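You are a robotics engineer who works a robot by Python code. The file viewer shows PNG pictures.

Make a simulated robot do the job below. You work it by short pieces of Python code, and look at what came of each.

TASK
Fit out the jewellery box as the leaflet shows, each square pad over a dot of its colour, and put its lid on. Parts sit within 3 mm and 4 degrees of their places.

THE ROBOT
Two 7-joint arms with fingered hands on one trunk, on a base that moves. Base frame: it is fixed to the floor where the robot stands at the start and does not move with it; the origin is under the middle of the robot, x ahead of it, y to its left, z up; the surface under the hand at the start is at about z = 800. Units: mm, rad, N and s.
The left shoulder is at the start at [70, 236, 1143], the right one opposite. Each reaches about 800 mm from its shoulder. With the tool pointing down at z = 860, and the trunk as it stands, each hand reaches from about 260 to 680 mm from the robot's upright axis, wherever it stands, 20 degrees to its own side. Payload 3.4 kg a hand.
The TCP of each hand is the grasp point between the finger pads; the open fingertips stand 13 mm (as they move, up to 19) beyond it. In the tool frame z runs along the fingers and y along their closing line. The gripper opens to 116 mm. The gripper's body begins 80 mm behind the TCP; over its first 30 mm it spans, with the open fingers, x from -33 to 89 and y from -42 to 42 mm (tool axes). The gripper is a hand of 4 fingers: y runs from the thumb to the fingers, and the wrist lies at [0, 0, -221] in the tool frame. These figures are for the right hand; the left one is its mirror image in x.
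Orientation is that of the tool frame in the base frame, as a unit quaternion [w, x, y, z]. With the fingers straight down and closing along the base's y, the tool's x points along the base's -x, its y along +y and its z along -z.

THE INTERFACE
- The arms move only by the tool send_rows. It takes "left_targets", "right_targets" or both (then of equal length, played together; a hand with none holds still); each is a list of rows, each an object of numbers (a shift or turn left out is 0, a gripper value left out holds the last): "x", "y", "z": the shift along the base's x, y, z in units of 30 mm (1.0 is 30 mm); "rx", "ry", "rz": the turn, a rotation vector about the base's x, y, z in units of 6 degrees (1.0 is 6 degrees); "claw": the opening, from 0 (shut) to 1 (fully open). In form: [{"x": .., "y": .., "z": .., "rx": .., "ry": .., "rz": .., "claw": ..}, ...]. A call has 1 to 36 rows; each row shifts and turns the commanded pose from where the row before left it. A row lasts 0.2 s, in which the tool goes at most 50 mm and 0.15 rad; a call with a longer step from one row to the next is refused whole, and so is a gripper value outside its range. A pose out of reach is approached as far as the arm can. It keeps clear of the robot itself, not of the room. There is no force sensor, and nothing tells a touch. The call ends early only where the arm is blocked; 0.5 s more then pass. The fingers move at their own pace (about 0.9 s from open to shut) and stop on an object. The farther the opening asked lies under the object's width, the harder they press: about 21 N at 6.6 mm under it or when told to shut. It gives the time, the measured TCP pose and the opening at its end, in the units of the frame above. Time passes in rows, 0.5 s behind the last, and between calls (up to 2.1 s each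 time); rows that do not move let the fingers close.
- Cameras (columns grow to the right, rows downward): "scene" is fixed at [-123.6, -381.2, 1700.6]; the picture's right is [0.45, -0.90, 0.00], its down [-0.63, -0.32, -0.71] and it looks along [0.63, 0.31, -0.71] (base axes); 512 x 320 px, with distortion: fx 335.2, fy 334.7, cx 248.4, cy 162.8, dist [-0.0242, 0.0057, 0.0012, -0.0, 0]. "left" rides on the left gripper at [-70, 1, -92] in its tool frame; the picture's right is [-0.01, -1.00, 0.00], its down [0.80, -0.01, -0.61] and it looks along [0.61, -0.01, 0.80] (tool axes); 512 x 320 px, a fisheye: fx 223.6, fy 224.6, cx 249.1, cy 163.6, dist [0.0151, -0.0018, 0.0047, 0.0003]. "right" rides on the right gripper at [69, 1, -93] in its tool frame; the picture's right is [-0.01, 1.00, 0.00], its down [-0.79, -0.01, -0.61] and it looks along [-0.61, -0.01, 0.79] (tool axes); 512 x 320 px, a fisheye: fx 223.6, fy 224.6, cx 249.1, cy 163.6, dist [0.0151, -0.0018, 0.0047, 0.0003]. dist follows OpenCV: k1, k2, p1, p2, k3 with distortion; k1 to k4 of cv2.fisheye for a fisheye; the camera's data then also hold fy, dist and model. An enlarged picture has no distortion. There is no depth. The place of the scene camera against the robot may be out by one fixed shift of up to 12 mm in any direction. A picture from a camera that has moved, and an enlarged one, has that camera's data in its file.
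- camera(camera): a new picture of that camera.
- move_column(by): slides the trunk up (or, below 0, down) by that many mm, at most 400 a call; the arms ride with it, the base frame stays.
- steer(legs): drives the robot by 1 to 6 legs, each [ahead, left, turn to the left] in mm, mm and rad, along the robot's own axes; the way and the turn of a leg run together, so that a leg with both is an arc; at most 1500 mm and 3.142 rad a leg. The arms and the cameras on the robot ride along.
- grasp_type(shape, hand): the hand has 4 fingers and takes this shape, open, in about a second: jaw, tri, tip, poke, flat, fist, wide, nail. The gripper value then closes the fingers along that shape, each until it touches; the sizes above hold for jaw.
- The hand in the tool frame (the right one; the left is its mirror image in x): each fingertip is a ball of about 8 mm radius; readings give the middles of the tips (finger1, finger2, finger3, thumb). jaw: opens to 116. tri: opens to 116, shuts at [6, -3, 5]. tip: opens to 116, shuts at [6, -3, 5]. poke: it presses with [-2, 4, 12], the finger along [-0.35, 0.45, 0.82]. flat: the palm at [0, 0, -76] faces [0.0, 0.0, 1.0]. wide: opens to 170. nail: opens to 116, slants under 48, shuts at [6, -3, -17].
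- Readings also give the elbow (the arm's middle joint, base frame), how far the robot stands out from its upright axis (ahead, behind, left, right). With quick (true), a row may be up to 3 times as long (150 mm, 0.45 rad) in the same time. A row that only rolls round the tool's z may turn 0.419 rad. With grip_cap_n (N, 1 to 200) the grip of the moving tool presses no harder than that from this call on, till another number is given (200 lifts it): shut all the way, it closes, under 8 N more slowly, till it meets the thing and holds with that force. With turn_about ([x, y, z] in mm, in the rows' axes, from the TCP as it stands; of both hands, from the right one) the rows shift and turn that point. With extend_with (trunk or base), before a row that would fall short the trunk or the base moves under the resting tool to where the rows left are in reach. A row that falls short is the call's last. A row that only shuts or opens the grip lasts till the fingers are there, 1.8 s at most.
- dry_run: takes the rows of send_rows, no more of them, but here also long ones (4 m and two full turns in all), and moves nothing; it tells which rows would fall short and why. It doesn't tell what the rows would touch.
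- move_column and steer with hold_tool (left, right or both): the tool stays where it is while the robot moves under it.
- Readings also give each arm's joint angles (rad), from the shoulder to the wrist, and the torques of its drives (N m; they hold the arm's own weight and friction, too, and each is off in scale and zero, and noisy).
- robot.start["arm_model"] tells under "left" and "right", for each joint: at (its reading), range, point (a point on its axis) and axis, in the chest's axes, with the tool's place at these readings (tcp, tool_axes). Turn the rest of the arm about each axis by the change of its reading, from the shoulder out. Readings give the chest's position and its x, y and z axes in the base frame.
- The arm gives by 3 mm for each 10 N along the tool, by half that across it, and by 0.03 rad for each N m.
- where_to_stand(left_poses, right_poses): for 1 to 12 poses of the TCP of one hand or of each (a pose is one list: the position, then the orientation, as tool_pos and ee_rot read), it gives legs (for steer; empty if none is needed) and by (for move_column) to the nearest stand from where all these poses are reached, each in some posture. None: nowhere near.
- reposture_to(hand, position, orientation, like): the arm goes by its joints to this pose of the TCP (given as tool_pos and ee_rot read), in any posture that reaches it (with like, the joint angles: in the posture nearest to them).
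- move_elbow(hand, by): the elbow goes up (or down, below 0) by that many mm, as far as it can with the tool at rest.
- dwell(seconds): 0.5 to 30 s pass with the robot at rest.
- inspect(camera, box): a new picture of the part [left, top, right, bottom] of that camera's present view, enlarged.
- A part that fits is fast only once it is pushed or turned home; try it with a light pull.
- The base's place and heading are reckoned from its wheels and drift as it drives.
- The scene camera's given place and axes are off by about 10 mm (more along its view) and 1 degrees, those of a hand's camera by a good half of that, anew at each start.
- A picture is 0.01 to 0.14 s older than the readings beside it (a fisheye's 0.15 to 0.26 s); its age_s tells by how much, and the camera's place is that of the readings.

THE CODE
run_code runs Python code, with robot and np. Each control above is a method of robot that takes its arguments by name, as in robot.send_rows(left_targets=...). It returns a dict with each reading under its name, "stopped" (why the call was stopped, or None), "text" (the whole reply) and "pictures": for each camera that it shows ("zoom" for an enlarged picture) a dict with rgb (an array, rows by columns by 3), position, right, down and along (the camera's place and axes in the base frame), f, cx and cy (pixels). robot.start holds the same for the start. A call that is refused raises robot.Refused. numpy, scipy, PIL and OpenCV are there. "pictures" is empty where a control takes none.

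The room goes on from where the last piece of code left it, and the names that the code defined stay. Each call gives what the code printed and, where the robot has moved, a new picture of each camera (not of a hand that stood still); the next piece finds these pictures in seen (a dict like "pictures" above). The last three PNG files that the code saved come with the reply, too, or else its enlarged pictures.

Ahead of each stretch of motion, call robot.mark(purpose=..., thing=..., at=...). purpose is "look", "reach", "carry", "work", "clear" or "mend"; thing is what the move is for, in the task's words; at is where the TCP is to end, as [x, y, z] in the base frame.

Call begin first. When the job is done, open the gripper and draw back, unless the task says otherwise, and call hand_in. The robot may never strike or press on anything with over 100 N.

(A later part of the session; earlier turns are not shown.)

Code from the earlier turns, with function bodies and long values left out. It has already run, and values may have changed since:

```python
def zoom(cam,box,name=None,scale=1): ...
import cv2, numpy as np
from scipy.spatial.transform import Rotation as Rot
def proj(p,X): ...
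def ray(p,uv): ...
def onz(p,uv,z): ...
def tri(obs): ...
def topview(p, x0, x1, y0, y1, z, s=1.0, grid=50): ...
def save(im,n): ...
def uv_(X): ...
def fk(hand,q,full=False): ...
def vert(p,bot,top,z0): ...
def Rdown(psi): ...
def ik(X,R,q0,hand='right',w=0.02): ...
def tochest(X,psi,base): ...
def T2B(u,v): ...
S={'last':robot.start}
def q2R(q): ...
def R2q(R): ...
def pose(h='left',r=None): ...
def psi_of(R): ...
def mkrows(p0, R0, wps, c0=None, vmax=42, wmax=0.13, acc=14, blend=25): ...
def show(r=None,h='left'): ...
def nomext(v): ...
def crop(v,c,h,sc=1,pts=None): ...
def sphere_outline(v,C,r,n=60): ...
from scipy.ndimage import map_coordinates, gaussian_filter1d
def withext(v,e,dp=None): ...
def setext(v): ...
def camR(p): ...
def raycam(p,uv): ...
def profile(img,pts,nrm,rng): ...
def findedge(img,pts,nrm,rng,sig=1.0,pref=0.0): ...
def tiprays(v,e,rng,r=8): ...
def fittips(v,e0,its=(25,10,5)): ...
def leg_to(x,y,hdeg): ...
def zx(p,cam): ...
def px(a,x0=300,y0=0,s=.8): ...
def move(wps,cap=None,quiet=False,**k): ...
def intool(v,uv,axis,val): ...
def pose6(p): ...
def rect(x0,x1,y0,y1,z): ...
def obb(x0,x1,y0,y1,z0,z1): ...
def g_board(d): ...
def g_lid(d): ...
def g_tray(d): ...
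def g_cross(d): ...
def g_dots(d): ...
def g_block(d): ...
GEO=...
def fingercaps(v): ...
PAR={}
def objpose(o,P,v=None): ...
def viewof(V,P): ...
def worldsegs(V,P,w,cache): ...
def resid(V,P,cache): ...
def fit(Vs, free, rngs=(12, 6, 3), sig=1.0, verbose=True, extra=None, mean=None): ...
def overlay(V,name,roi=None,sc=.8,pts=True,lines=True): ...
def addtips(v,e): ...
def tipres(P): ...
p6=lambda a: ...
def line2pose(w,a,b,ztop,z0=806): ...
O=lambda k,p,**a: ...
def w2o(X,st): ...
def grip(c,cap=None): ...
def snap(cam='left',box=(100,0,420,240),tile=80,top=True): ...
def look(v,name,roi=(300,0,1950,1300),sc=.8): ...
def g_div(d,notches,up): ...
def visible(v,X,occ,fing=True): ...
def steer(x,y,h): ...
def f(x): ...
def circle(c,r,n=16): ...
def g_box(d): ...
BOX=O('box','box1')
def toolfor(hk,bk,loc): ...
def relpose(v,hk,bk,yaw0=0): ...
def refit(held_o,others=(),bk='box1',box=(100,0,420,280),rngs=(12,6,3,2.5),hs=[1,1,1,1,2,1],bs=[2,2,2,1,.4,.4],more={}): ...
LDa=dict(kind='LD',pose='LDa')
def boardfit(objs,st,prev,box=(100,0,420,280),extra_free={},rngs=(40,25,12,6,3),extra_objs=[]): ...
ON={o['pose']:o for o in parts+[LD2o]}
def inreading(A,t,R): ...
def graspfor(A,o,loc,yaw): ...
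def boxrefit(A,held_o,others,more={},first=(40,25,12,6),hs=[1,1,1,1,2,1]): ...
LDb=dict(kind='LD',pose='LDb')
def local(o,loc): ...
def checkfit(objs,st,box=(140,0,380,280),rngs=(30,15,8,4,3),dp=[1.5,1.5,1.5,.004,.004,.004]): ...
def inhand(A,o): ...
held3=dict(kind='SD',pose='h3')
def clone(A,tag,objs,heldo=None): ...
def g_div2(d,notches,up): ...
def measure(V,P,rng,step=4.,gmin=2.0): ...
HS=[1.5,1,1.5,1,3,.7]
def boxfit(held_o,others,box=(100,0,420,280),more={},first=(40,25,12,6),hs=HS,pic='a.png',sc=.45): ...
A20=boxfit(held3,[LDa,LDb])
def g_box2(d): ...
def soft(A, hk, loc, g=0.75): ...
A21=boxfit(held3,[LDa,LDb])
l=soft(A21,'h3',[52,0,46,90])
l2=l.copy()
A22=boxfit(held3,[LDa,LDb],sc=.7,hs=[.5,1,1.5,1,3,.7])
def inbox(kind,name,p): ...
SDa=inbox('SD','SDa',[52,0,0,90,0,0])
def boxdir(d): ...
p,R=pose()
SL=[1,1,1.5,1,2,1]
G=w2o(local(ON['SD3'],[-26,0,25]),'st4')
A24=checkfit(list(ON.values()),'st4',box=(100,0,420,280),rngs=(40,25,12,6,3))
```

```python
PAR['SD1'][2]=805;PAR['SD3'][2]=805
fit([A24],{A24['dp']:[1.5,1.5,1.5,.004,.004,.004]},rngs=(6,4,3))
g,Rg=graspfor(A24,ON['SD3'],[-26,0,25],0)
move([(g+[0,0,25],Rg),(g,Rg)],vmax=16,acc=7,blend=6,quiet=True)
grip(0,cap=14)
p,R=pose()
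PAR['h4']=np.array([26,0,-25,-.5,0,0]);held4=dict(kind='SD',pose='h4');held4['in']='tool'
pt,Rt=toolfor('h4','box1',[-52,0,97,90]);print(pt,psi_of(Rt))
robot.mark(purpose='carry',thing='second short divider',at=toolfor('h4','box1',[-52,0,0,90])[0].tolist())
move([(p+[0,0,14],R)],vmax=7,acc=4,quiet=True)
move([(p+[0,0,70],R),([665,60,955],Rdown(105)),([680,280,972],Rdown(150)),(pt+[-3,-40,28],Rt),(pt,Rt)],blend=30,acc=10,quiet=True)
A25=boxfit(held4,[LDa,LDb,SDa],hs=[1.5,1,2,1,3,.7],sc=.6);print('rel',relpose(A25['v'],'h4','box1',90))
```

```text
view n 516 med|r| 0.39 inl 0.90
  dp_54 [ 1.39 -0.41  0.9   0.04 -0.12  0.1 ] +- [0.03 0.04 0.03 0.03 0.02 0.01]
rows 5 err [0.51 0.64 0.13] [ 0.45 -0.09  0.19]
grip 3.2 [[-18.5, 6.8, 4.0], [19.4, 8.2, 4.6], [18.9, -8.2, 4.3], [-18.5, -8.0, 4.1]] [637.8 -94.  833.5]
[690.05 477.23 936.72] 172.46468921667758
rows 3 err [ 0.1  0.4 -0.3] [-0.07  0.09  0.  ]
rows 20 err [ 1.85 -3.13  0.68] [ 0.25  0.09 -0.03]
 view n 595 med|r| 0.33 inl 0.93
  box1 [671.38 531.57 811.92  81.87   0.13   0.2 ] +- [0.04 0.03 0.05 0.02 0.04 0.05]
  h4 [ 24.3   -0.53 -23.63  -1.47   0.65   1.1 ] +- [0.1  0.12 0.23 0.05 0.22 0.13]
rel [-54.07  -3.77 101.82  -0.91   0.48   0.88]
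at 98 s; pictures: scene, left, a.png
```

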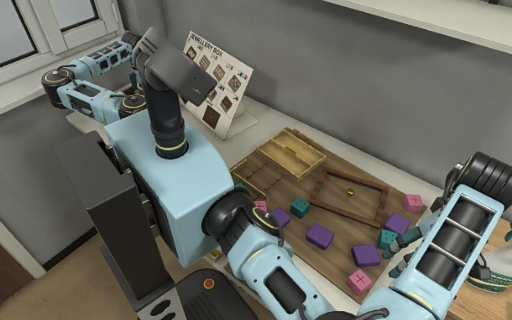

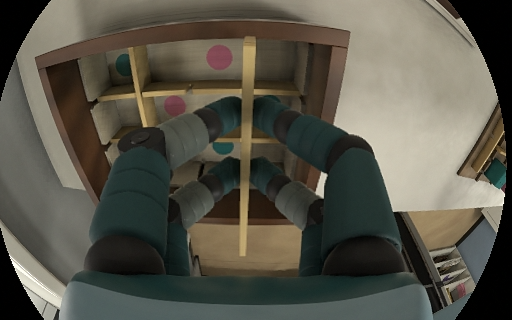

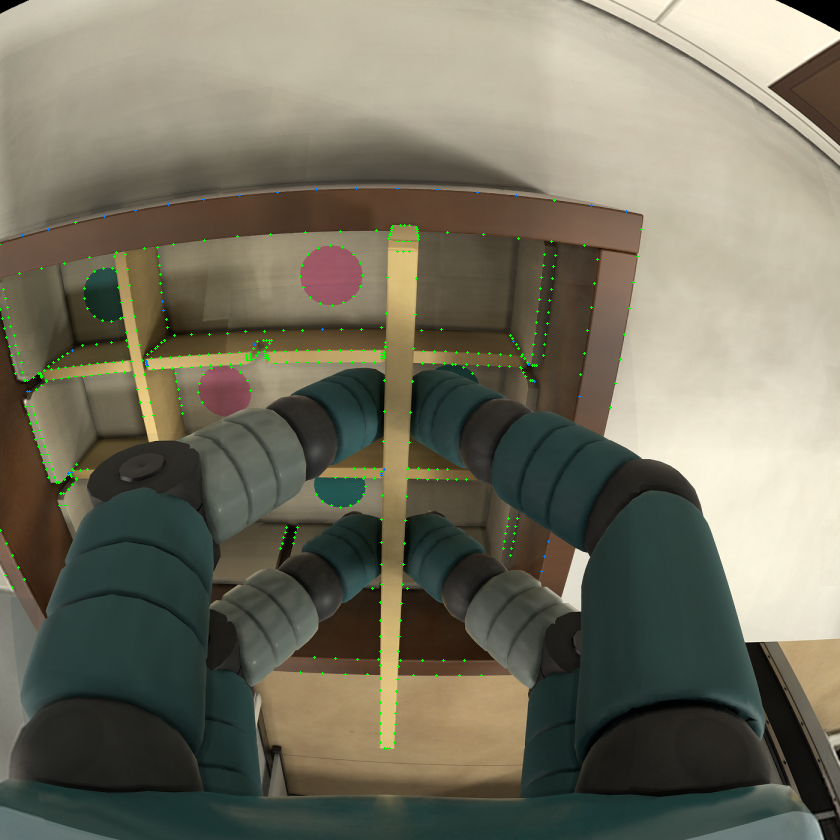

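```python
def stage(ho,others,loc,prevA=None,vmax=9,acc=2.5,hs=HS,g=.75,sc=.45):
    hk=ho['pose']
    if prevA is None: move([toolfor(hk,'box1',loc)],vmax=8,acc=4,quiet=True)
    else:
        r=relpose(prevA['v'],hk,'box1',loc[3]);l=soft(prevA,hk,loc,g);l1=l.copy();l1[2]=r[2]-1.5
        move([toolfor(hk,'box1',l1),toolfor(hk,'box1',l)],vmax=vmax,acc=acc,blend=1,quiet=True)
    A=boxfit(ho,others,hs=hs,sc=sc);r=relpose(A['v'],hk,'box1',loc[3]);print('REL',r);return A,r
IN=[LDa,LDb,SDa]
A26,r=stage(held4,IN,[-52,0,90,90])
if abs(r[1])<1.7 and abs(r[0]+52)<2.5:
    A27,r=stage(held4,IN,[-52,0,47.5,90],A26,hs=[.5,1,1.5,1,3,.7])
    if abs(r[0]+52)+abs(np.radians(r[3]))*79<2.2 and r[2]<52:
        robot.mark(purpose='work',thing='second short divider',at=toolfor('h4','box1',[-52,0,0,90])[0].tolist())
        A28,r=stage(held4,IN,[-52,0,-1.5,90],A27,vmax=7,hs=[.5,1,1.5,1,3,.7],sc=.6)
```

```text
rows 3 err [-1.61  0.52 -1.21] [-0.32 -0.02  0.12]
 view n 640 med|r| 0.39 inl 0.93
  box1 [670.16 532.75 810.66  82.16   0.27  -0.  ] +- [0.04 0.03 0.05 0.02 0.04 0.04]
  h4 [ 24.32  -0.52 -23.67  -1.48   0.66   1.07] +- [0.11 0.13 0.24 0.05 0.23 0.14]
REL [-52.58   0.79  90.17  -0.17   0.53   0.19]
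rows 8 err [-0.58  1.33  2.53] [ 0.3   0.33 -0.13]
 view n 484 med|r| 0.54 inl 0.86
  box1 [671.56 533.66 812.29  81.86   0.11   0.12] +- [0.03 0.03 0.03 0.02 0.03 0.03]
  h4 [ 23.83  -0.53 -24.31  -2.16   1.17   0.53] +- [0.33 0.84 0.63 0.12 1.62 0.4 ]
REL [-51.92   1.5   47.8   -0.55   0.28  -1.04]
rows 9 err [-0.38 -1.23  6.87] [ 0.17 -0.71  0.27]
 view n 375 med|r| 0.37 inl 0.88
  box1 [671.17 532.17 810.96  82.08   0.03   0.2 ] +- [0.03 0.02 0.02 0.02 0.02 0.02]
  h4 [ 23.88  -0.21 -22.87  -1.68   1.95   0.37] +- [0.49 0.59 0.69 0.07 1.17 0.59]
REL [-52.1    0.37   7.77   0.39   0.51   0.19]
at 104 s; pictures: scene, left, a.png
```

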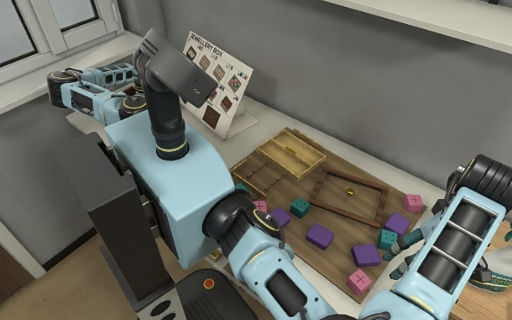

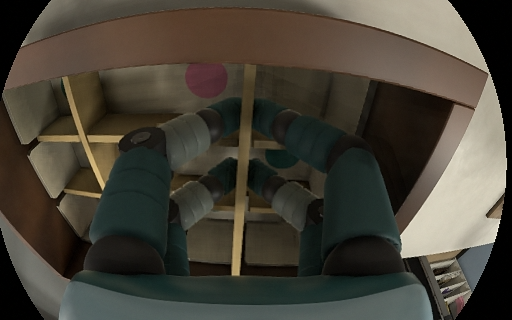

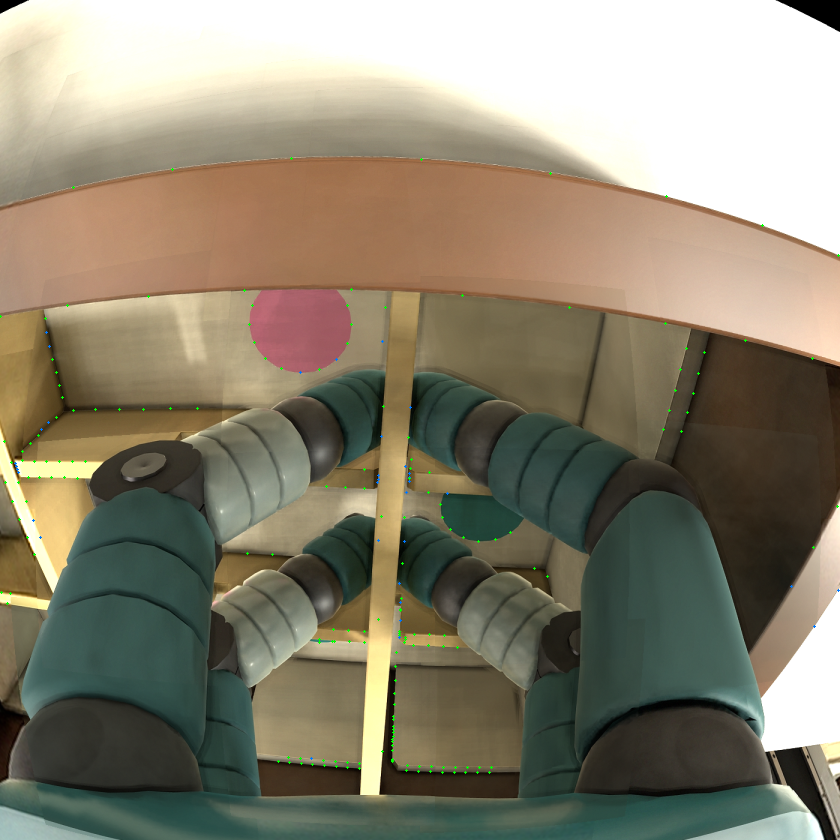

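```python
print(S['last']['text'][:700])
look(A28['v'],'a.png',(800,400,1450,1400),1.0)
look(A27['v'],'b.png',(900,900,1350,1400),2.0)
save(zoom('scene',[90,40,170,130])['rgb'],'c.png')
```

```text
clock: 103.6
left_tool_pos: [687.4, 477.5, 841.7]
left_ee_rot: [-0.001, 0.051, 0.999, 0.011]
left_grip_width: 5.2
left_shape: jaw
left_fingertips: [[-19.6, 5.2, 3.0], [19.1, 7.9, 2.7], [18.7, -3.9, 2.2], [-17.4, -6.2, 2.1]]
left_joint angles: [1.497, 2.073, -1.782, 1.777, -1.614, 1.299, -1.543]
left_joint torques: [-4.01, 0.87, -2.21, 1.42, 0.76, 0.64, 0.05]
left_elbow: [397.4, 483.1, 1147.1]
right_tool_pos: [307.0, -530.1, 1130.3]
right_ee_rot: [0.001, -0.267, 0.964, 0.001]
right_grip_width: 115.8
right_shape: jaw
right_fingertips: [[19.2, 65.6, 5.5], [-19.3, 66.1, 4.4], [-18.2, -65.9, 5.0], [19.5, -66.4, 5.1]]
right_joint angles: [0.763, 2.016, -0.332, 1.881, -1.096, 1.901, 0.759]
right_jo
at 104 s; pictures: a.png, b.png, c.png
```

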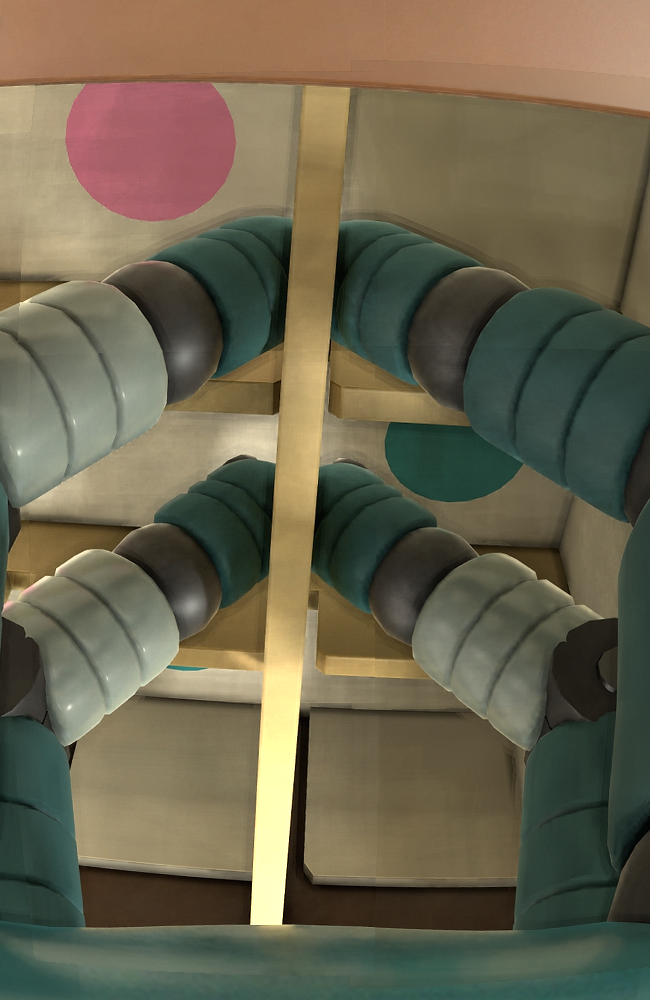

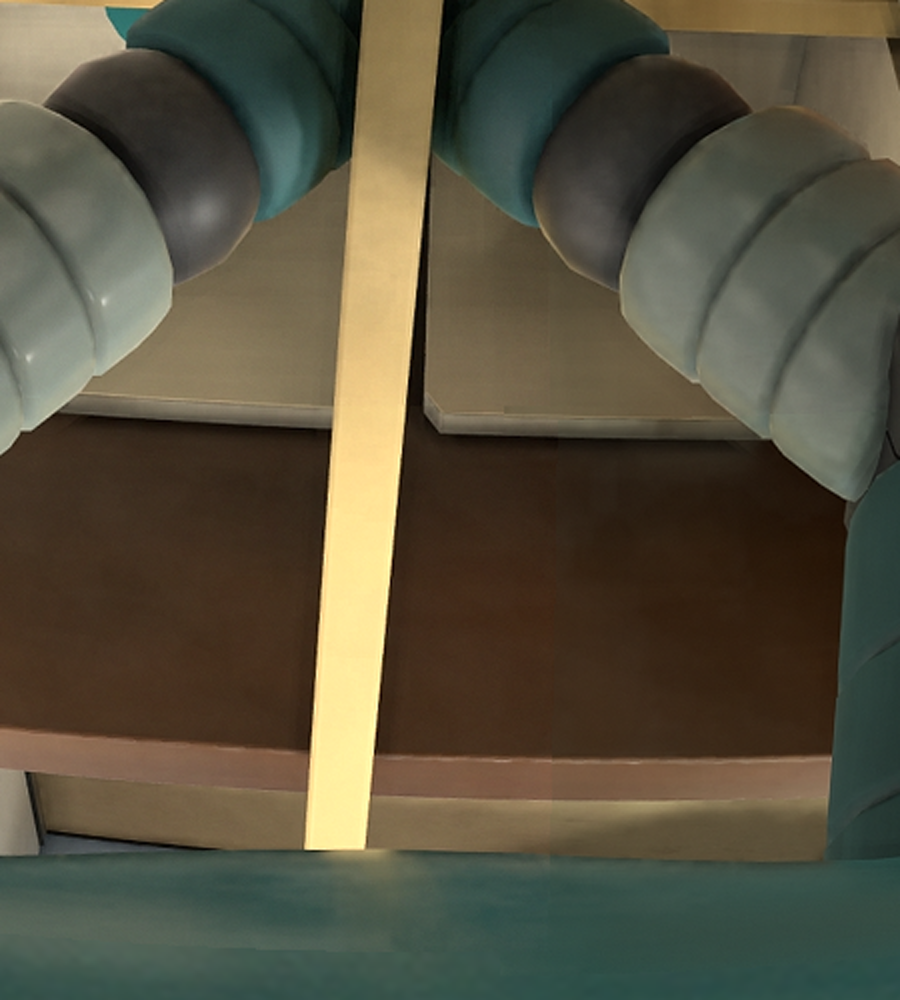

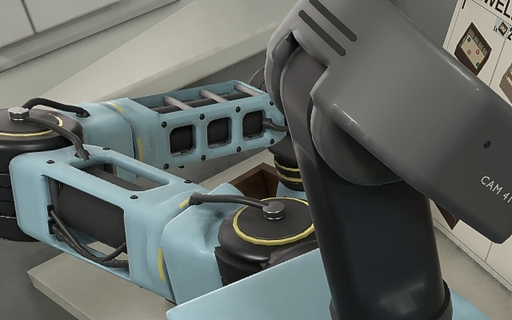

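```python
def widths(v,rows_,xc=1110,half=70):
    out=[]
    for y in rows_:
        pr=v['rgb'][y-2:y+3,xc-half:xc+half].astype(float).mean(0);g=np.linalg.norm(gaussian_filter1d(pr,1.0,axis=0,order=1),axis=1)
        yel=(pr[:,0]-pr[:,2])/(pr.sum(1)+1);m=(yel>0.13)&(pr[:,0]>110);i=np.where(m)[0]
        if len(i)<10: continue
        runs=np.split(i,np.where(np.diff(i)>2)[0]+1);ru=max(runs,key=len);a,b=ru[0],ru[-1]
        def pk(c):
            j=max(c-4,1)+np.argmax(g[max(c-4,1):c+5]);return j+0.5*(g[j-1]-g[j+1])/(g[j-1]-2*g[j]+g[j+1])
        try: a,b=pk(a)+xc-half,pk(b)+xc-half
        except Exception: continue
        d=ray(v,[[a,y],[b,y]])@v['tR'];ang=np.arccos(d[0]@d[1]);o=v['tR'].T@(v['position']-v['tp']);out.append(np.r_[y,b-a,o+d.mean(0)*4.95/ang])
    return np.array(out)
for A in (A26,A27,A28):
    Wd=widths(A['v'],range(500,1321,60));print(Wd.round(1).tolist())
```

```text
[[500.0, 47.7, -43.3, -1.0, -5.1], [560.0, 47.3, -37.1, -0.7, -6.7], [620.0, 45.5, -30.0, -0.5, -5.9], [680.0, 44.5, -23.2, -0.4, -7.1], [740.0, 42.6, -15.2, -0.2, -6.3], [800.0, 171.0, -50.9, -0.1, -76.5], [860.0, 38.7, 2.4, 0.3, -5.8], [920.0, 37.2, 11.5, 0.6, -6.9], [980.0, 34.6, 23.9, 0.8, -5.4], [1040.0, 32.6, 35.8, 1.2, -6.2], [1100.0, 30.4, 50.2, 1.6, -6.3], [1160.0, 134.4, -37.2, -0.7, -79.2], [1220.0, 133.8, -35.6, -0.6, -80.9], [1280.0, 134.9, -34.5, -0.7, -82.9]]
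[[500.0, 43.9, -41.5, -2.9, 2.9], [560.0, 43.1, -34.5, -2.4, 2.1], [620.0, 42.7, -27.7, -1.8, 0.1], [740.0, 44.2, -17.1, -0.9, -9.7], [800.0, 41.1, -7.4, -0.1, -7.0], [860.0, 40.2, -0.1, 0.4, -9.2], [920.0, 39.4, 7.2, 1.0, -12.0], [980.0, 38.3, 15.2, 1.7, -14.6], [1040.0, 45.1, 8.1, 2.2, -31.6], [1100.0, 60.5, -7.0, -3.4, -52.1], [1160.0, 34.6, 42.0, 3.9, -24.1], [1220.0, 33.1, 52.7, 4.8, -27.9], [1280.0, 132.6, -34.0, -0.7, -82.6]]
[[500.0, 46.8, -42.9, -1.6, -3.2], [560.0, 47.5, -37.3, -1.1, -7.1], [620.0, 46.9, -31.0, -0.7, -8.7], [680.0, 46.2, -24.7, -0.3, -10.3], [740.0, 45.2, -18.1, 0.2, -11.6], [800.0, 48.8, -16.4, 0.3, -21.4], [860.0, 43.4, -4.7, 1.2, -15.7], [920.0, 42.5, 2.0, 1.7, -18.3], [980.0, 41.0, 10.0, 2.2, -20.0], [1040.0, 40.1, 17.2, 2.8, -23.3], [1100.0, 38.5, 26.0, 3.4, -25.7], [1220.0, 34.6, 47.7, -7.5, -30.8]]
at 104 s; pictures: none, as the robot has not moved
```

```python
p,R=pose();xh=R[:,0].copy();xh[2]=0;xh/=np.linalg.norm(xh);ax=np.cross(xh,[0,0,1.]);piv=p+R@np.array([-54,0,-2.])
Q_=Rot.from_rotvec(ax*np.radians(6.5)).as_matrix();p1_=piv+Q_@(p-piv);R1_=Q_@R;off=np.array([0,0,8.0])
robot.mark(purpose='mend',thing='second short divider',at=(p1_+[0,0,100]).tolist())
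move([(p+off*0.7,R),(p1_+off+xh*.7+[0,0,1],R1_),(p1_+off+xh*1.0+[0,0,14],R1_)],vmax=5,wmax=0.03,acc=2.5,blend=1)
print(S['last']['left_joint torques'])
v=snap(box=(100,0,420,280));A29=dict(v=v,objs=[BOX]+IN);fit([A29],dict(box1=[5,5,2,1,.3,.3]),rngs=(30,15,8,4,3))
print(widths(v,range(500,1321,60)).round(1).tolist());overlay(A29,'a.png',roi=(450,0,1850,1400),sc=.6,lines=False)
```

```text
rows 9 err [ 0.76  0.41 -8.63] [-0.42  0.41 -0.02]
left pos [687.3 478.  861.2] psi 174.08 tilt [-6.91  1.51] grip 4.7 stopped None
  q [1.47, 2.0, -1.702, 1.712, -1.573, 1.466, -1.545] elbow [415.8, 485.0, 1148.4] base [229.1, 19.7, -0.421] chest z 1142.8 t 105.8
[0.74, 0.81, 6.5, -0.11, 0.04, 0.18, 0.03]
 view n 303 med|r| 0.67 inl 0.78
  box1 [671.02 532.09 812.87  82.06   0.19   0.17] +- [0.04 0.03 0.03 0.03 0.02 0.03]
[[500.0, 132.5, -57.0, -0.5, -64.8], [560.0, 47.4, -37.2, -1.4, -7.0], [620.0, 20.5, 12.3, 2.1, 106.7], [680.0, 46.2, -24.7, -0.5, -10.3], [740.0, 45.9, -18.8, -0.1, -13.0], [800.0, 44.3, -11.5, 0.5, -13.5], [860.0, 43.6, -5.1, 0.9, -16.2], [920.0, 42.7, 1.8, 1.4, -18.6], [980.0, 41.4, 9.3, 1.9, -20.7], [1040.0, 39.9, 17.6, 2.5, -22.9], [1100.0, 38.5, 26.0, 3.1, -25.8]]
at 106 s; pictures: scene, left, a.png
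```

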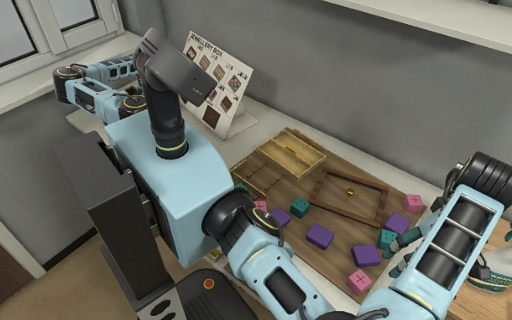

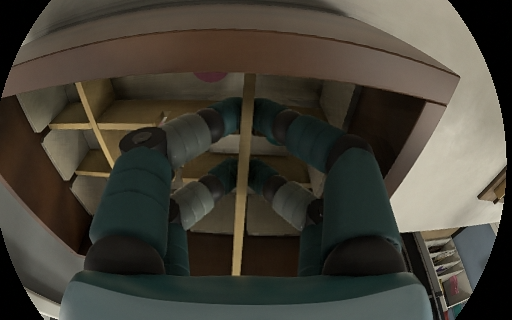

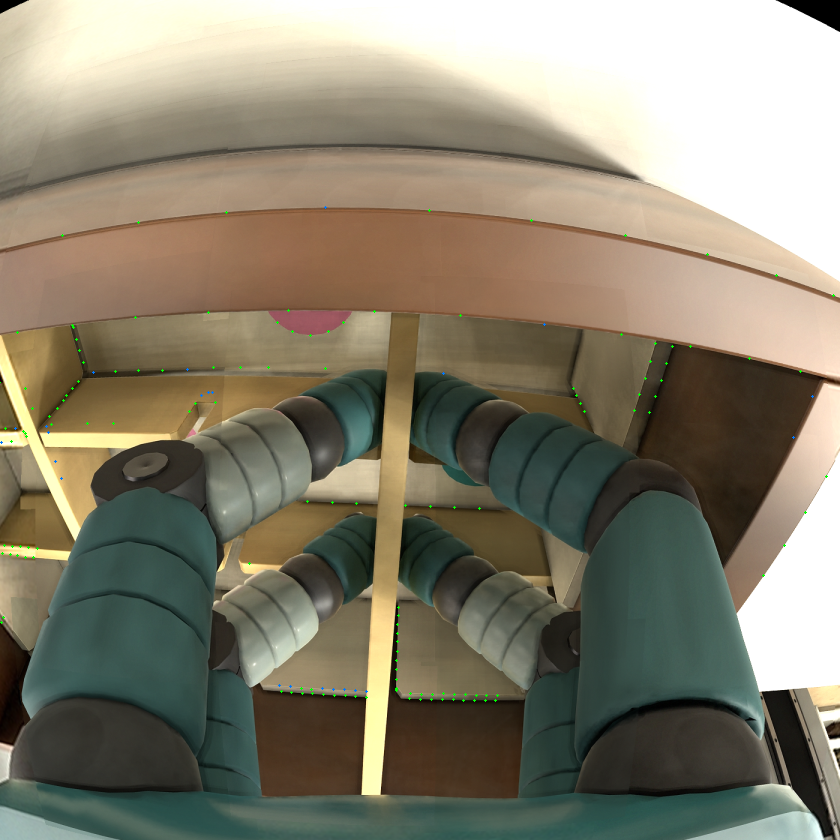

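```python
A29['objs']=[BOX,dict(LDa,occ=True),dict(LDb,occ=True),dict(SDa,occ=True)];fit([A29],dict(box1=[2,2,2,1,.3,.3]),rngs=(6,4,3))
overlay(A29,'a.png',roi=(250,400,1800,1400),sc=.9,pts=False)
b=PAR['box1'].copy();A28['objs']=A29['objs'];fit([A28],dict(box1=[2,2,2,1,.3,.3]),rngs=(20,10,6,4,3));overlay(A28,'b.png',roi=(250,400,1800,1400),sc=.9,pts=False);PAR['box1']=b
```

```text
view n 217 med|r| 0.71 inl 0.76
  box1 [671.07 532.12 812.89  82.08   0.18   0.22] +- [0.05 0.04 0.04 0.03 0.03 0.04]
 view n 212 med|r| 0.36 inl 0.91
  box1 [671.08 532.14 810.89  82.05   0.09   0.15] +- [0.03 0.03 0.03 0.02 0.02 0.03]
at 106 s; pictures: a.png, b.png
```

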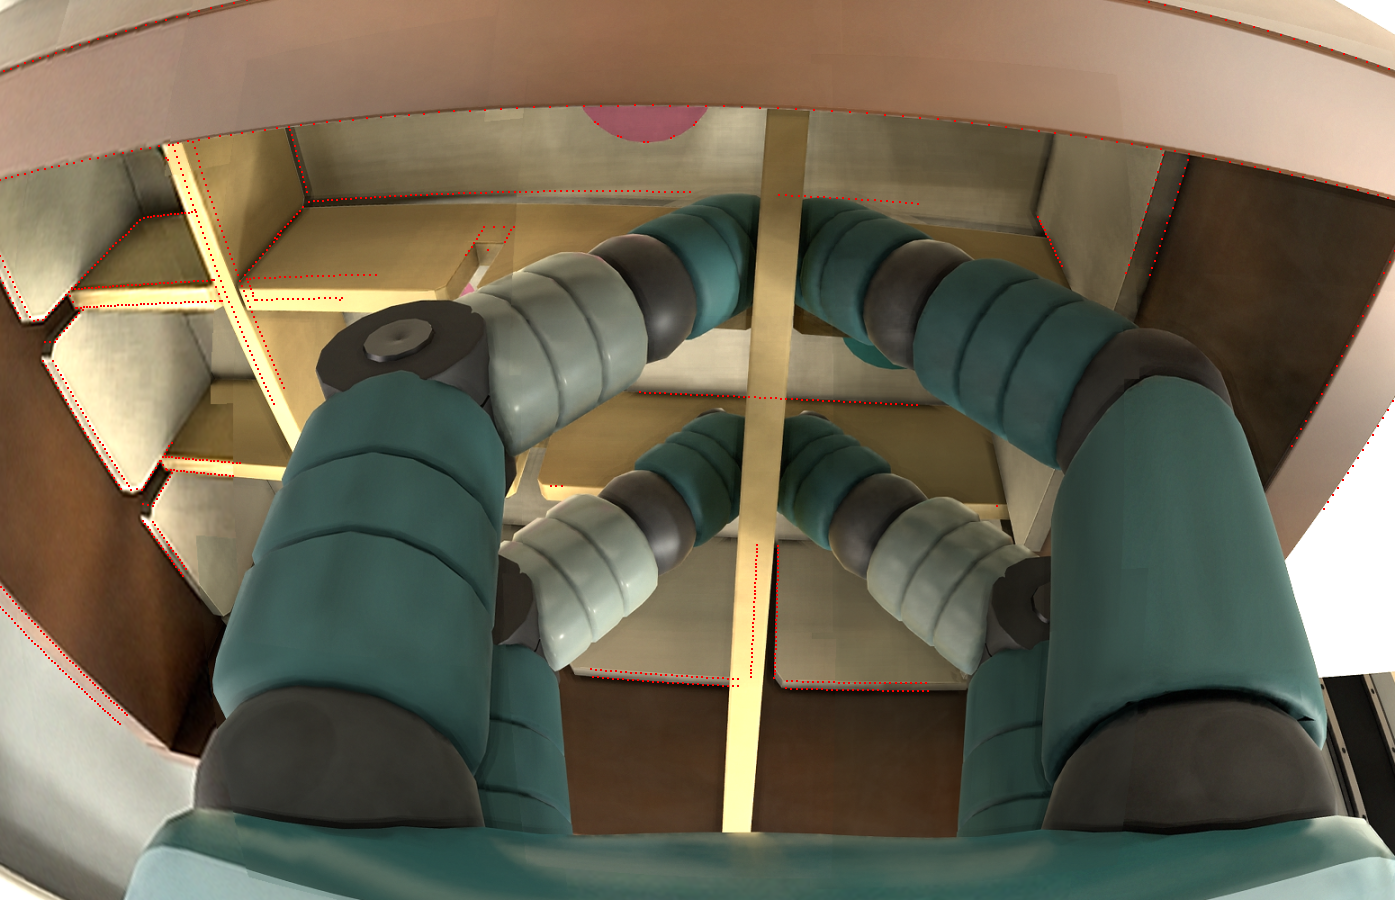

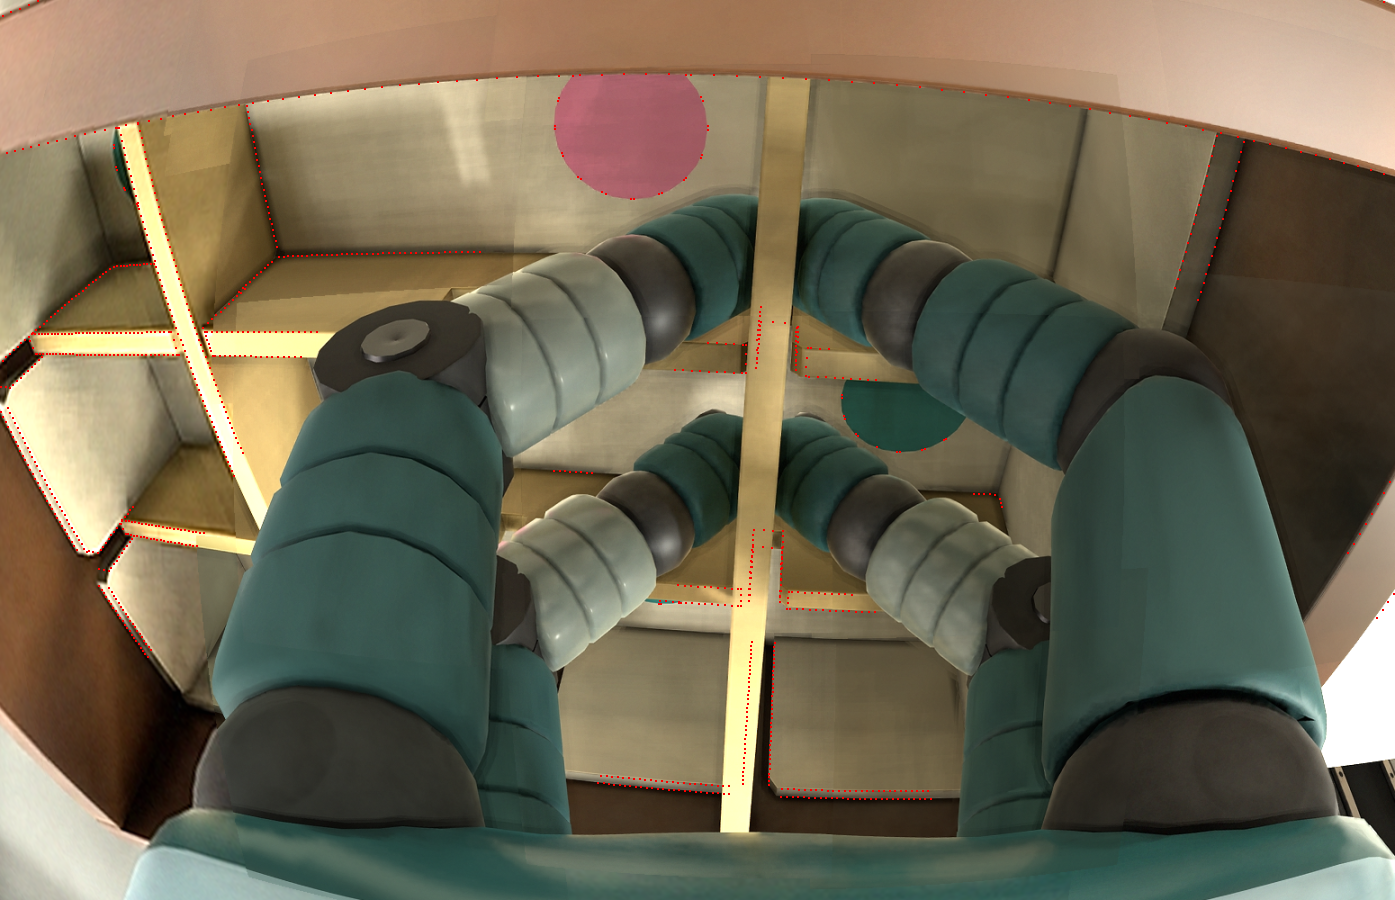

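```python
# held pose from the measured top edge
k=np.array([[-37.2,-1.4,-7.0],[-24.7,-.5,-10.3],[-5.1,.9,-16.2],[9.3,1.9,-20.7],[26,3.1,-25.8]]);sz=np.polyfit(k[:,0],k[:,2],1);sy=np.polyfit(k[:,0],k[:,1],1);print(sz,sy)
th=np.arctan(-sz[0]);top=np.array([22,-np.polyval(sy,22),-np.polyval(sz,22)]);PAR['h4']=np.r_[top-30*np.array([-np.sin(th),0,np.cos(th)]),-np.degrees(sy[0]),0,-np.degrees(th)]
Ah=dict(v=A29['v'],objs=[held4,dict(BOX,occ=True)]);fit([Ah],dict(h4=[.5,1,1,1,.3,1]),rngs=(8,5,3))
print('rel',relpose(A29['v'],'h4','box1',90))
PAR['LDa']=np.array([0,-26,5.5,0,0,3.]);A29['objs']=[BOX,LDa,LDb,SDa,dict(held4,occ=True)]
fit([A29],dict(LDa=[1,.3,4,.1,.5,2],LDb=[.5,.3,2,.1,.5,1],SDa=[.5,.5,2,.2,2,2]),rngs=(14,8,5,3))
A29['objs'][-1]=held4;overlay(A29,'a.png',roi=(250,400,1800,1400),sc=.9,pts=False)
```

```text
[ -0.3 -17.9] [0.07 1.25]
 view n 73 med|r| 0.06 inl 0.97
  h4 [ 30.59  -3.41  -4.17  -4.04   0.02 -16.66] +- [0.5  0.05 0.81 0.04 0.11 0.89]
rel [-49.16   7.59  47.76  -1.89  -0.53 -23.56]
 view n 341 med|r| 0.48 inl 0.83
  LDa [ -0.68 -25.76   4.72  -0.    -0.18   2.59] +- [0.1  0.12 0.17 0.08 0.21 0.12]
  LDb [-0.13 25.57 -0.08 -0.12 -0.29  0.05] +- [0.38 0.25 0.27 0.1  0.38 0.12]
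  SDa [51.77  0.05  0.93 89.95  1.31  1.19] +- [0.38 0.31 0.55 0.19 0.43 0.34]
at 106 s; pictures: a.png
```

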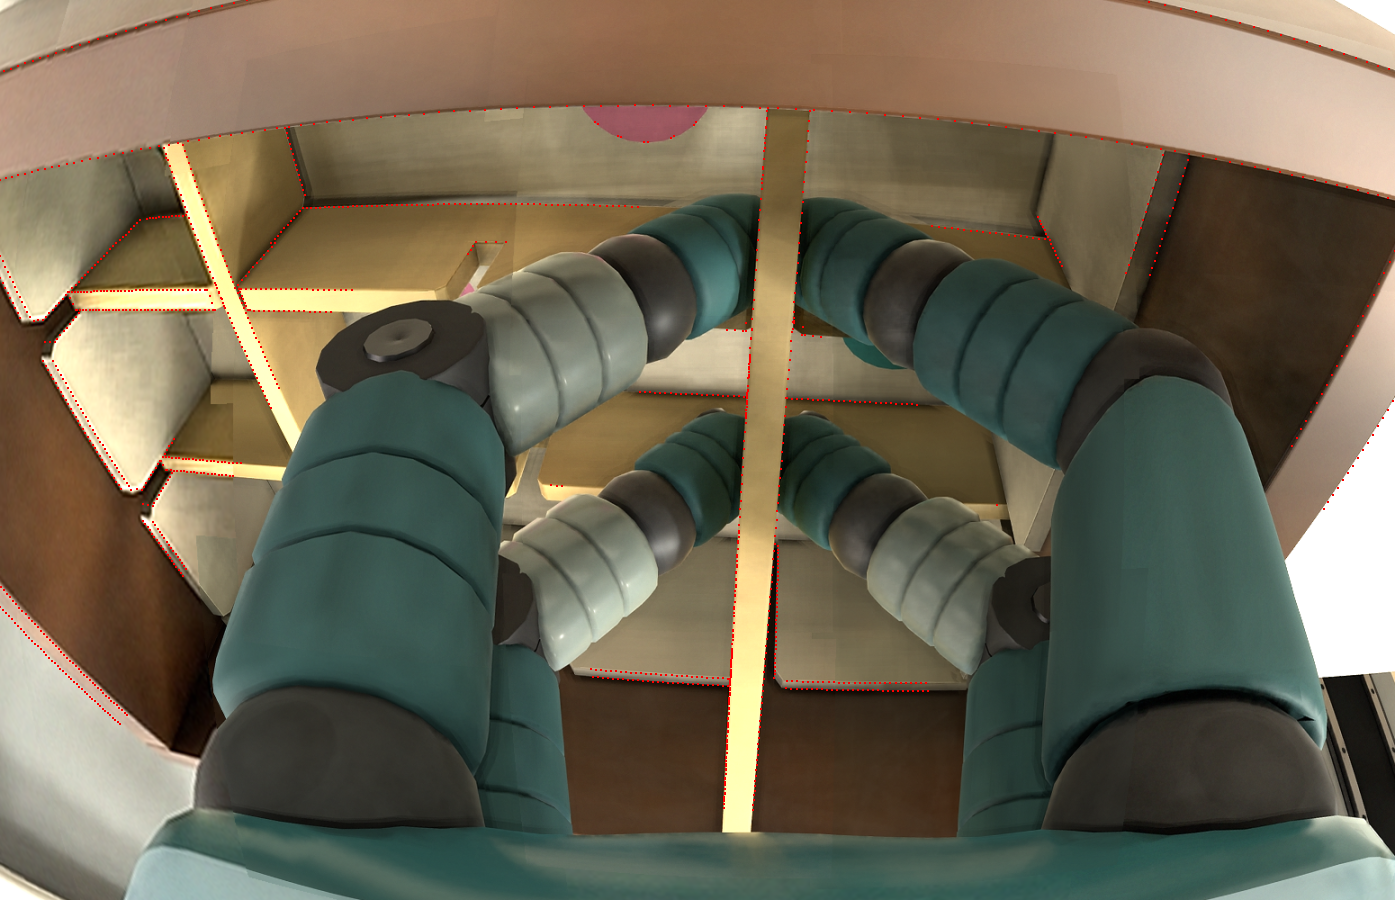

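```python
r=relpose(A29['v'],'h4','box1',90)
l1=np.array([-52,r[1]-.3,r[2]+2.5,90,0,r[5]]);l2=l1.copy();l2[2]=r[2]+82
move([toolfor('h4','box1',l1),toolfor('h4','box1',l1+[0,0,25,0,0,0])],vmax=6,wmax=0.03,acc=2,blend=1,quiet=True)
move([toolfor('h4','box1',l2),toolfor('h4','box1',[-52,0,100,90])],vmax=16,wmax=0.08,acc=6,blend=8)
A30=boxfit(held4,IN,hs=[3,1,2,1,3,1.5],more=dict(LDa=[1,.3,4,.1,.5,2],SDa=[.5,.5,2,.2,2,2]),sc=.7);print('rel',relpose(A30['v'],'h4','box1',90))
```

```text
rows 8 err [ 0.17 -0.06  0.48] [ 0.25 -0.2  -0.02]
rows 11 err [-0.85 -0.86 -0.21] [-0.13  0.39 -0.12]
left pos [691.3 475.  925.6] psi 176.29 tilt [15.68 -2.58] grip 4.1 stopped None
  q [1.651, 2.335, -1.618, 1.972, -1.587, 1.323, -1.583] elbow [326.5, 473.4, 1133.2] base [229.1, 19.7, -0.421] chest z 1146.0 t 110.3
 view n 594 med|r| 0.36 inl 0.96
  box1 [672.52 531.51 810.68  81.89  -0.67   0.1 ] +- [0.03 0.03 0.05 0.02 0.04 0.04]
  LDa [  0.15 -25.9    1.76   0.09   0.07   1.73] +- [0.69 0.2  1.32 0.09 0.27 0.46]
  SDa [51.51  0.56  0.4  89.9  -0.14  0.37] +- [0.41 0.26 1.06 0.19 0.38 0.6 ]
  h4 [ 29.05  -3.51  -4.56  -4.17   0.05 -16.64] +- [0.25 0.04 1.15 0.03 0.11 1.11]
rel [-52.14  -0.94 102.33  -0.05   0.29  -1.2 ]
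at 110 s; pictures: scene, left, a.png
```

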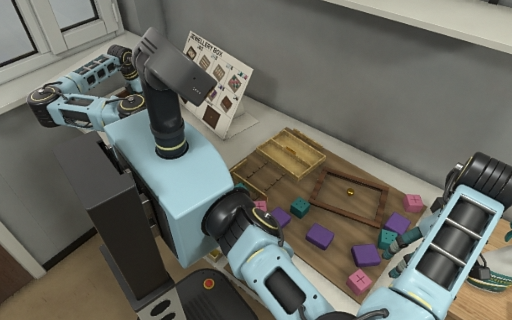

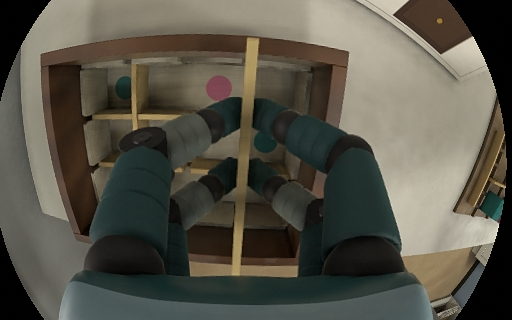

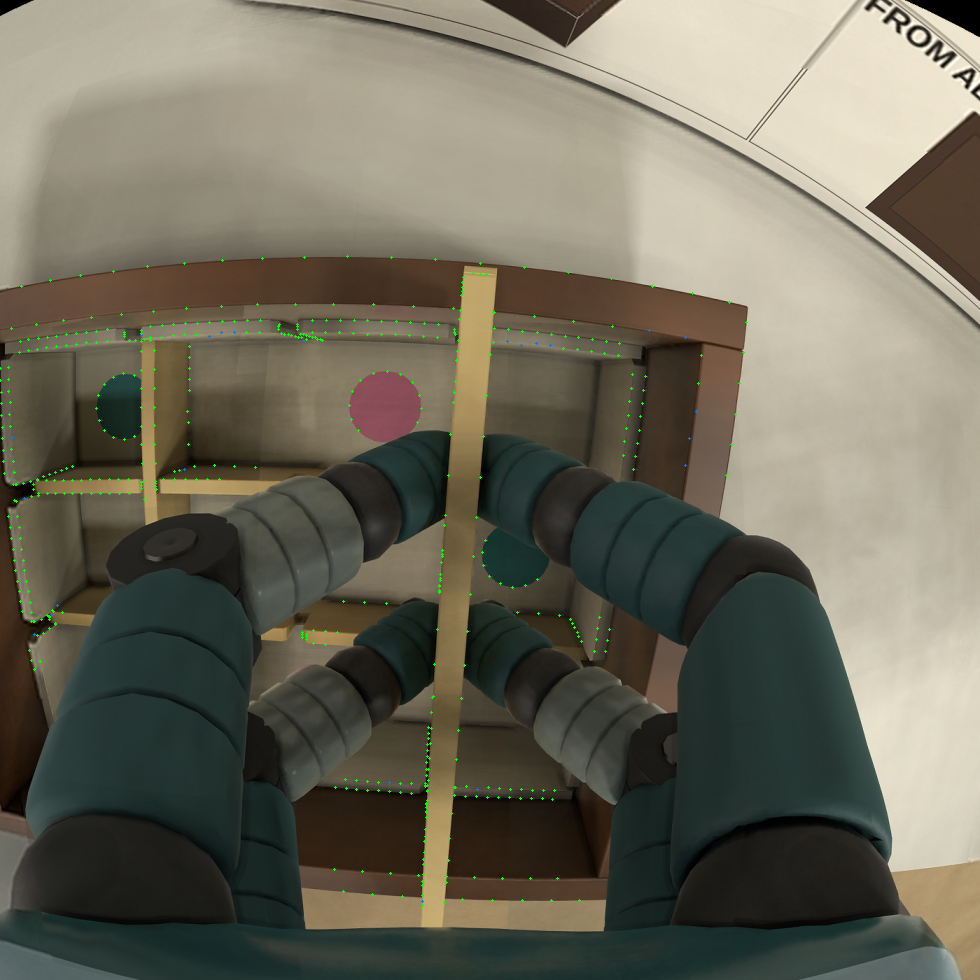

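```python
def shift(Aa,Ab,ys=(520,700,900,1100,1250,1300)):
    a=widths(Aa['v'],ys);b=widths(Ab['v'],ys);d={int(r[0]):r for r in a}
    print('edge change',[(int(r[0]),round(r[1]-d[int(r[0])][1],1),round(r[4]-d[int(r[0])][4],1)) for r in b if int(r[0]) in d])
HS2=[.5,1,.3,1,1,.2]
move([toolfor('h4','box1',[-52,-.3,89.5,90])],vmax=6,acc=3,wmax=.02,quiet=True)
A31=boxfit(held4,IN,hs=HS2);r=relpose(A31['v'],'h4','box1',90);print('REL',r)
look(A31['v'],'b.png',(1030,330,1250,520),4)
```

```text
rows 4 err [0.64 2.02 0.99] [-0.17 -0.05 -0.03]
 view n 554 med|r| 0.35 inl 0.96
  box1 [670.54 533.2  811.79  81.89   0.21   0.06] +- [0.03 0.03 0.04 0.02 0.04 0.04]
  h4 [ 27.89  -3.44  -4.64  -4.18   0.06 -16.69] +- [0.07 0.03 0.29 0.03 0.1  0.2 ]
REL [-51.25  -2.63  89.65  -0.05   0.21   0.89]
at 111 s; pictures: scene, left, a.png, b.png
```

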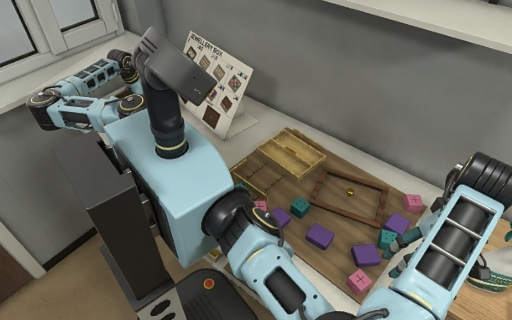

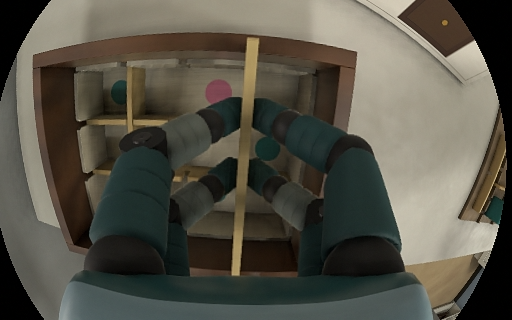

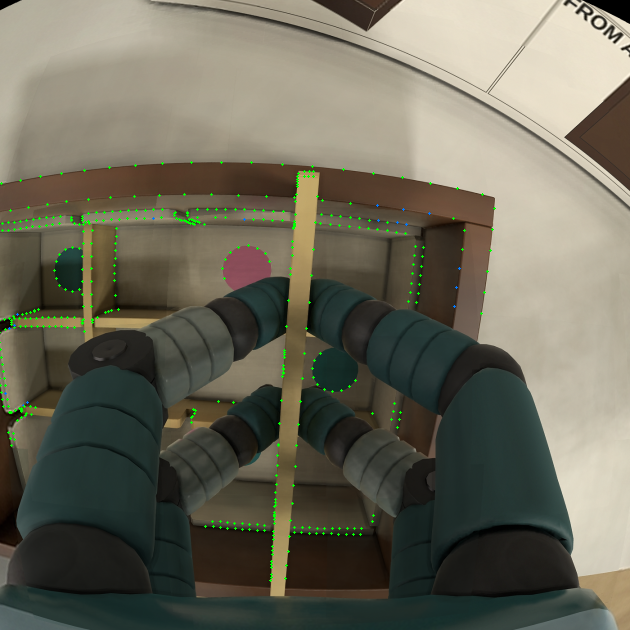

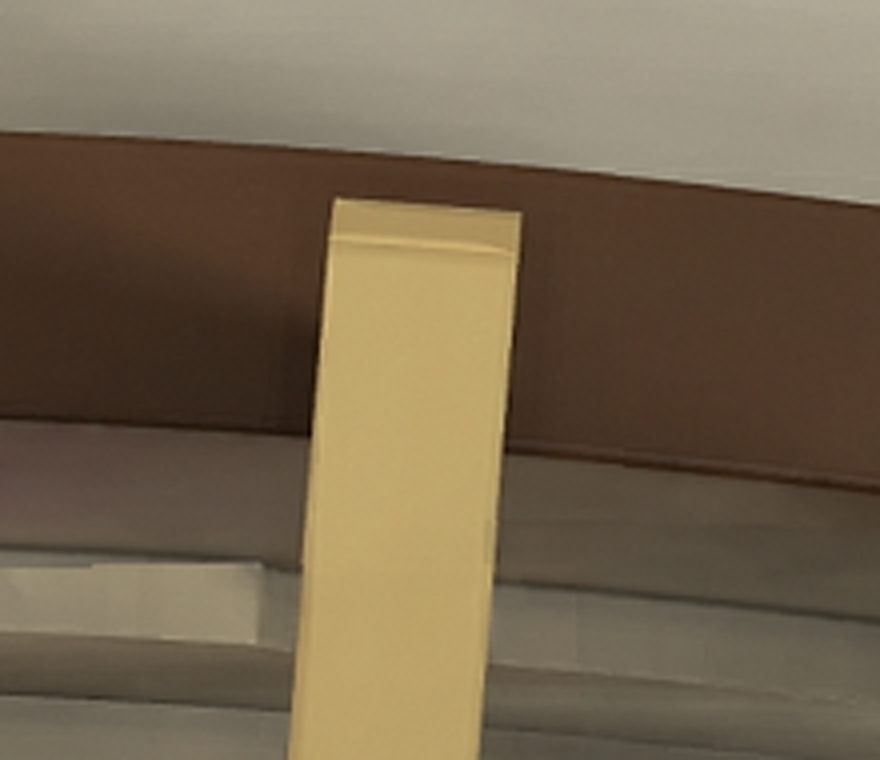

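```python
def endview(A,ho,name,x=-79,half=55,sc=6):
    w=viewof(A,PAR);t,R=objpose(ho,PAR,w);c=proj(w,t+R@np.array([x,0,PAR[ho['kind']][2]]))[0].astype(int)
    overlay(dict(v=A['v'],objs=[ho]),name,roi=(c[0]-half,c[1]-half,c[0]+half,c[1]+half),sc=sc,pts=False)
endview(A31,held4,'a.png')
keep=PAR['h4'].copy();PAR['h4']=np.array([24.32,-0.52,-23.67,-1.48,0.66,1.07]);endview(A26,held4,'b.png');PAR['h4']=keep
```

```text
at 111 s; pictures: a.png, b.png
```

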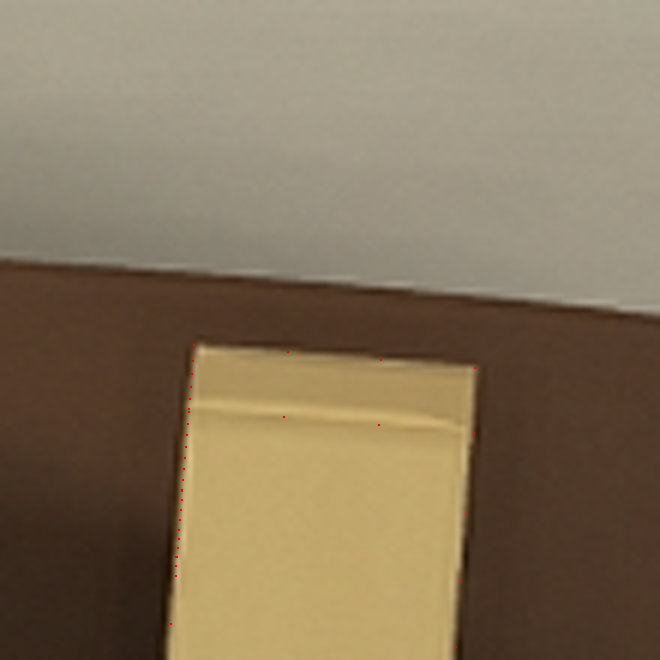

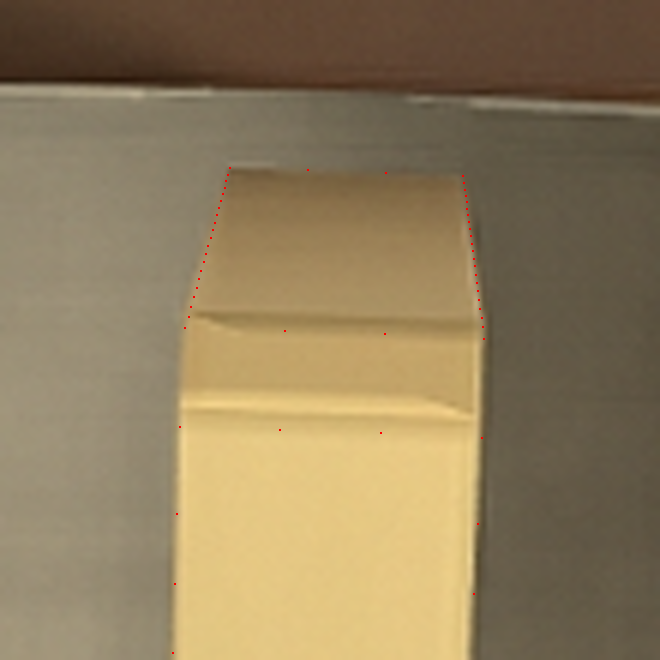

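```python
move([toolfor('h4','box1',[-51.8,-.25,88.5,90,0,.3]),toolfor('h4','box1',[-51.8,-.25,83,90,0,.3])],vmax=1.6,acc=.8,wmax=.004,blend=.5,quiet=True)
A32=boxfit(held4,IN,hs=[.3,1,.5,1,1,.6]);r=relpose(A32['v'],'h4','box1',90);print('REL',r);shift(A31,A32)
endview(A32,held4,'b.png',half=90,sc=3)
```

```text
rows 8 err [-0.06 -1.35  0.11] [ 0.16 -0.46  0.02]
 view n 590 med|r| 0.38 inl 0.92
  box1 [671.48 532.23 811.88  81.96   0.06   0.02] +- [0.03 0.03 0.04 0.02 0.04 0.04]
  h4 [ 27.88  -3.43  -4.79  -4.17   0.05 -17.05] +- [0.13 0.03 0.47 0.03 0.1  0.51]
REL [-52.22   0.4   82.73  -0.04  -0.2    0.23]
edge change [(520, np.float64(-0.0), np.float64(0.1)), (900, np.float64(0.0), np.float64(-0.0)), (1100, np.float64(-0.2), np.float64(0.4)), (1250, np.float64(0.1), np.float64(-0.1)), (1300, np.float64(-0.0), np.float64(0.0))]
at 113 s; pictures: scene, left, a.png, b.png
```

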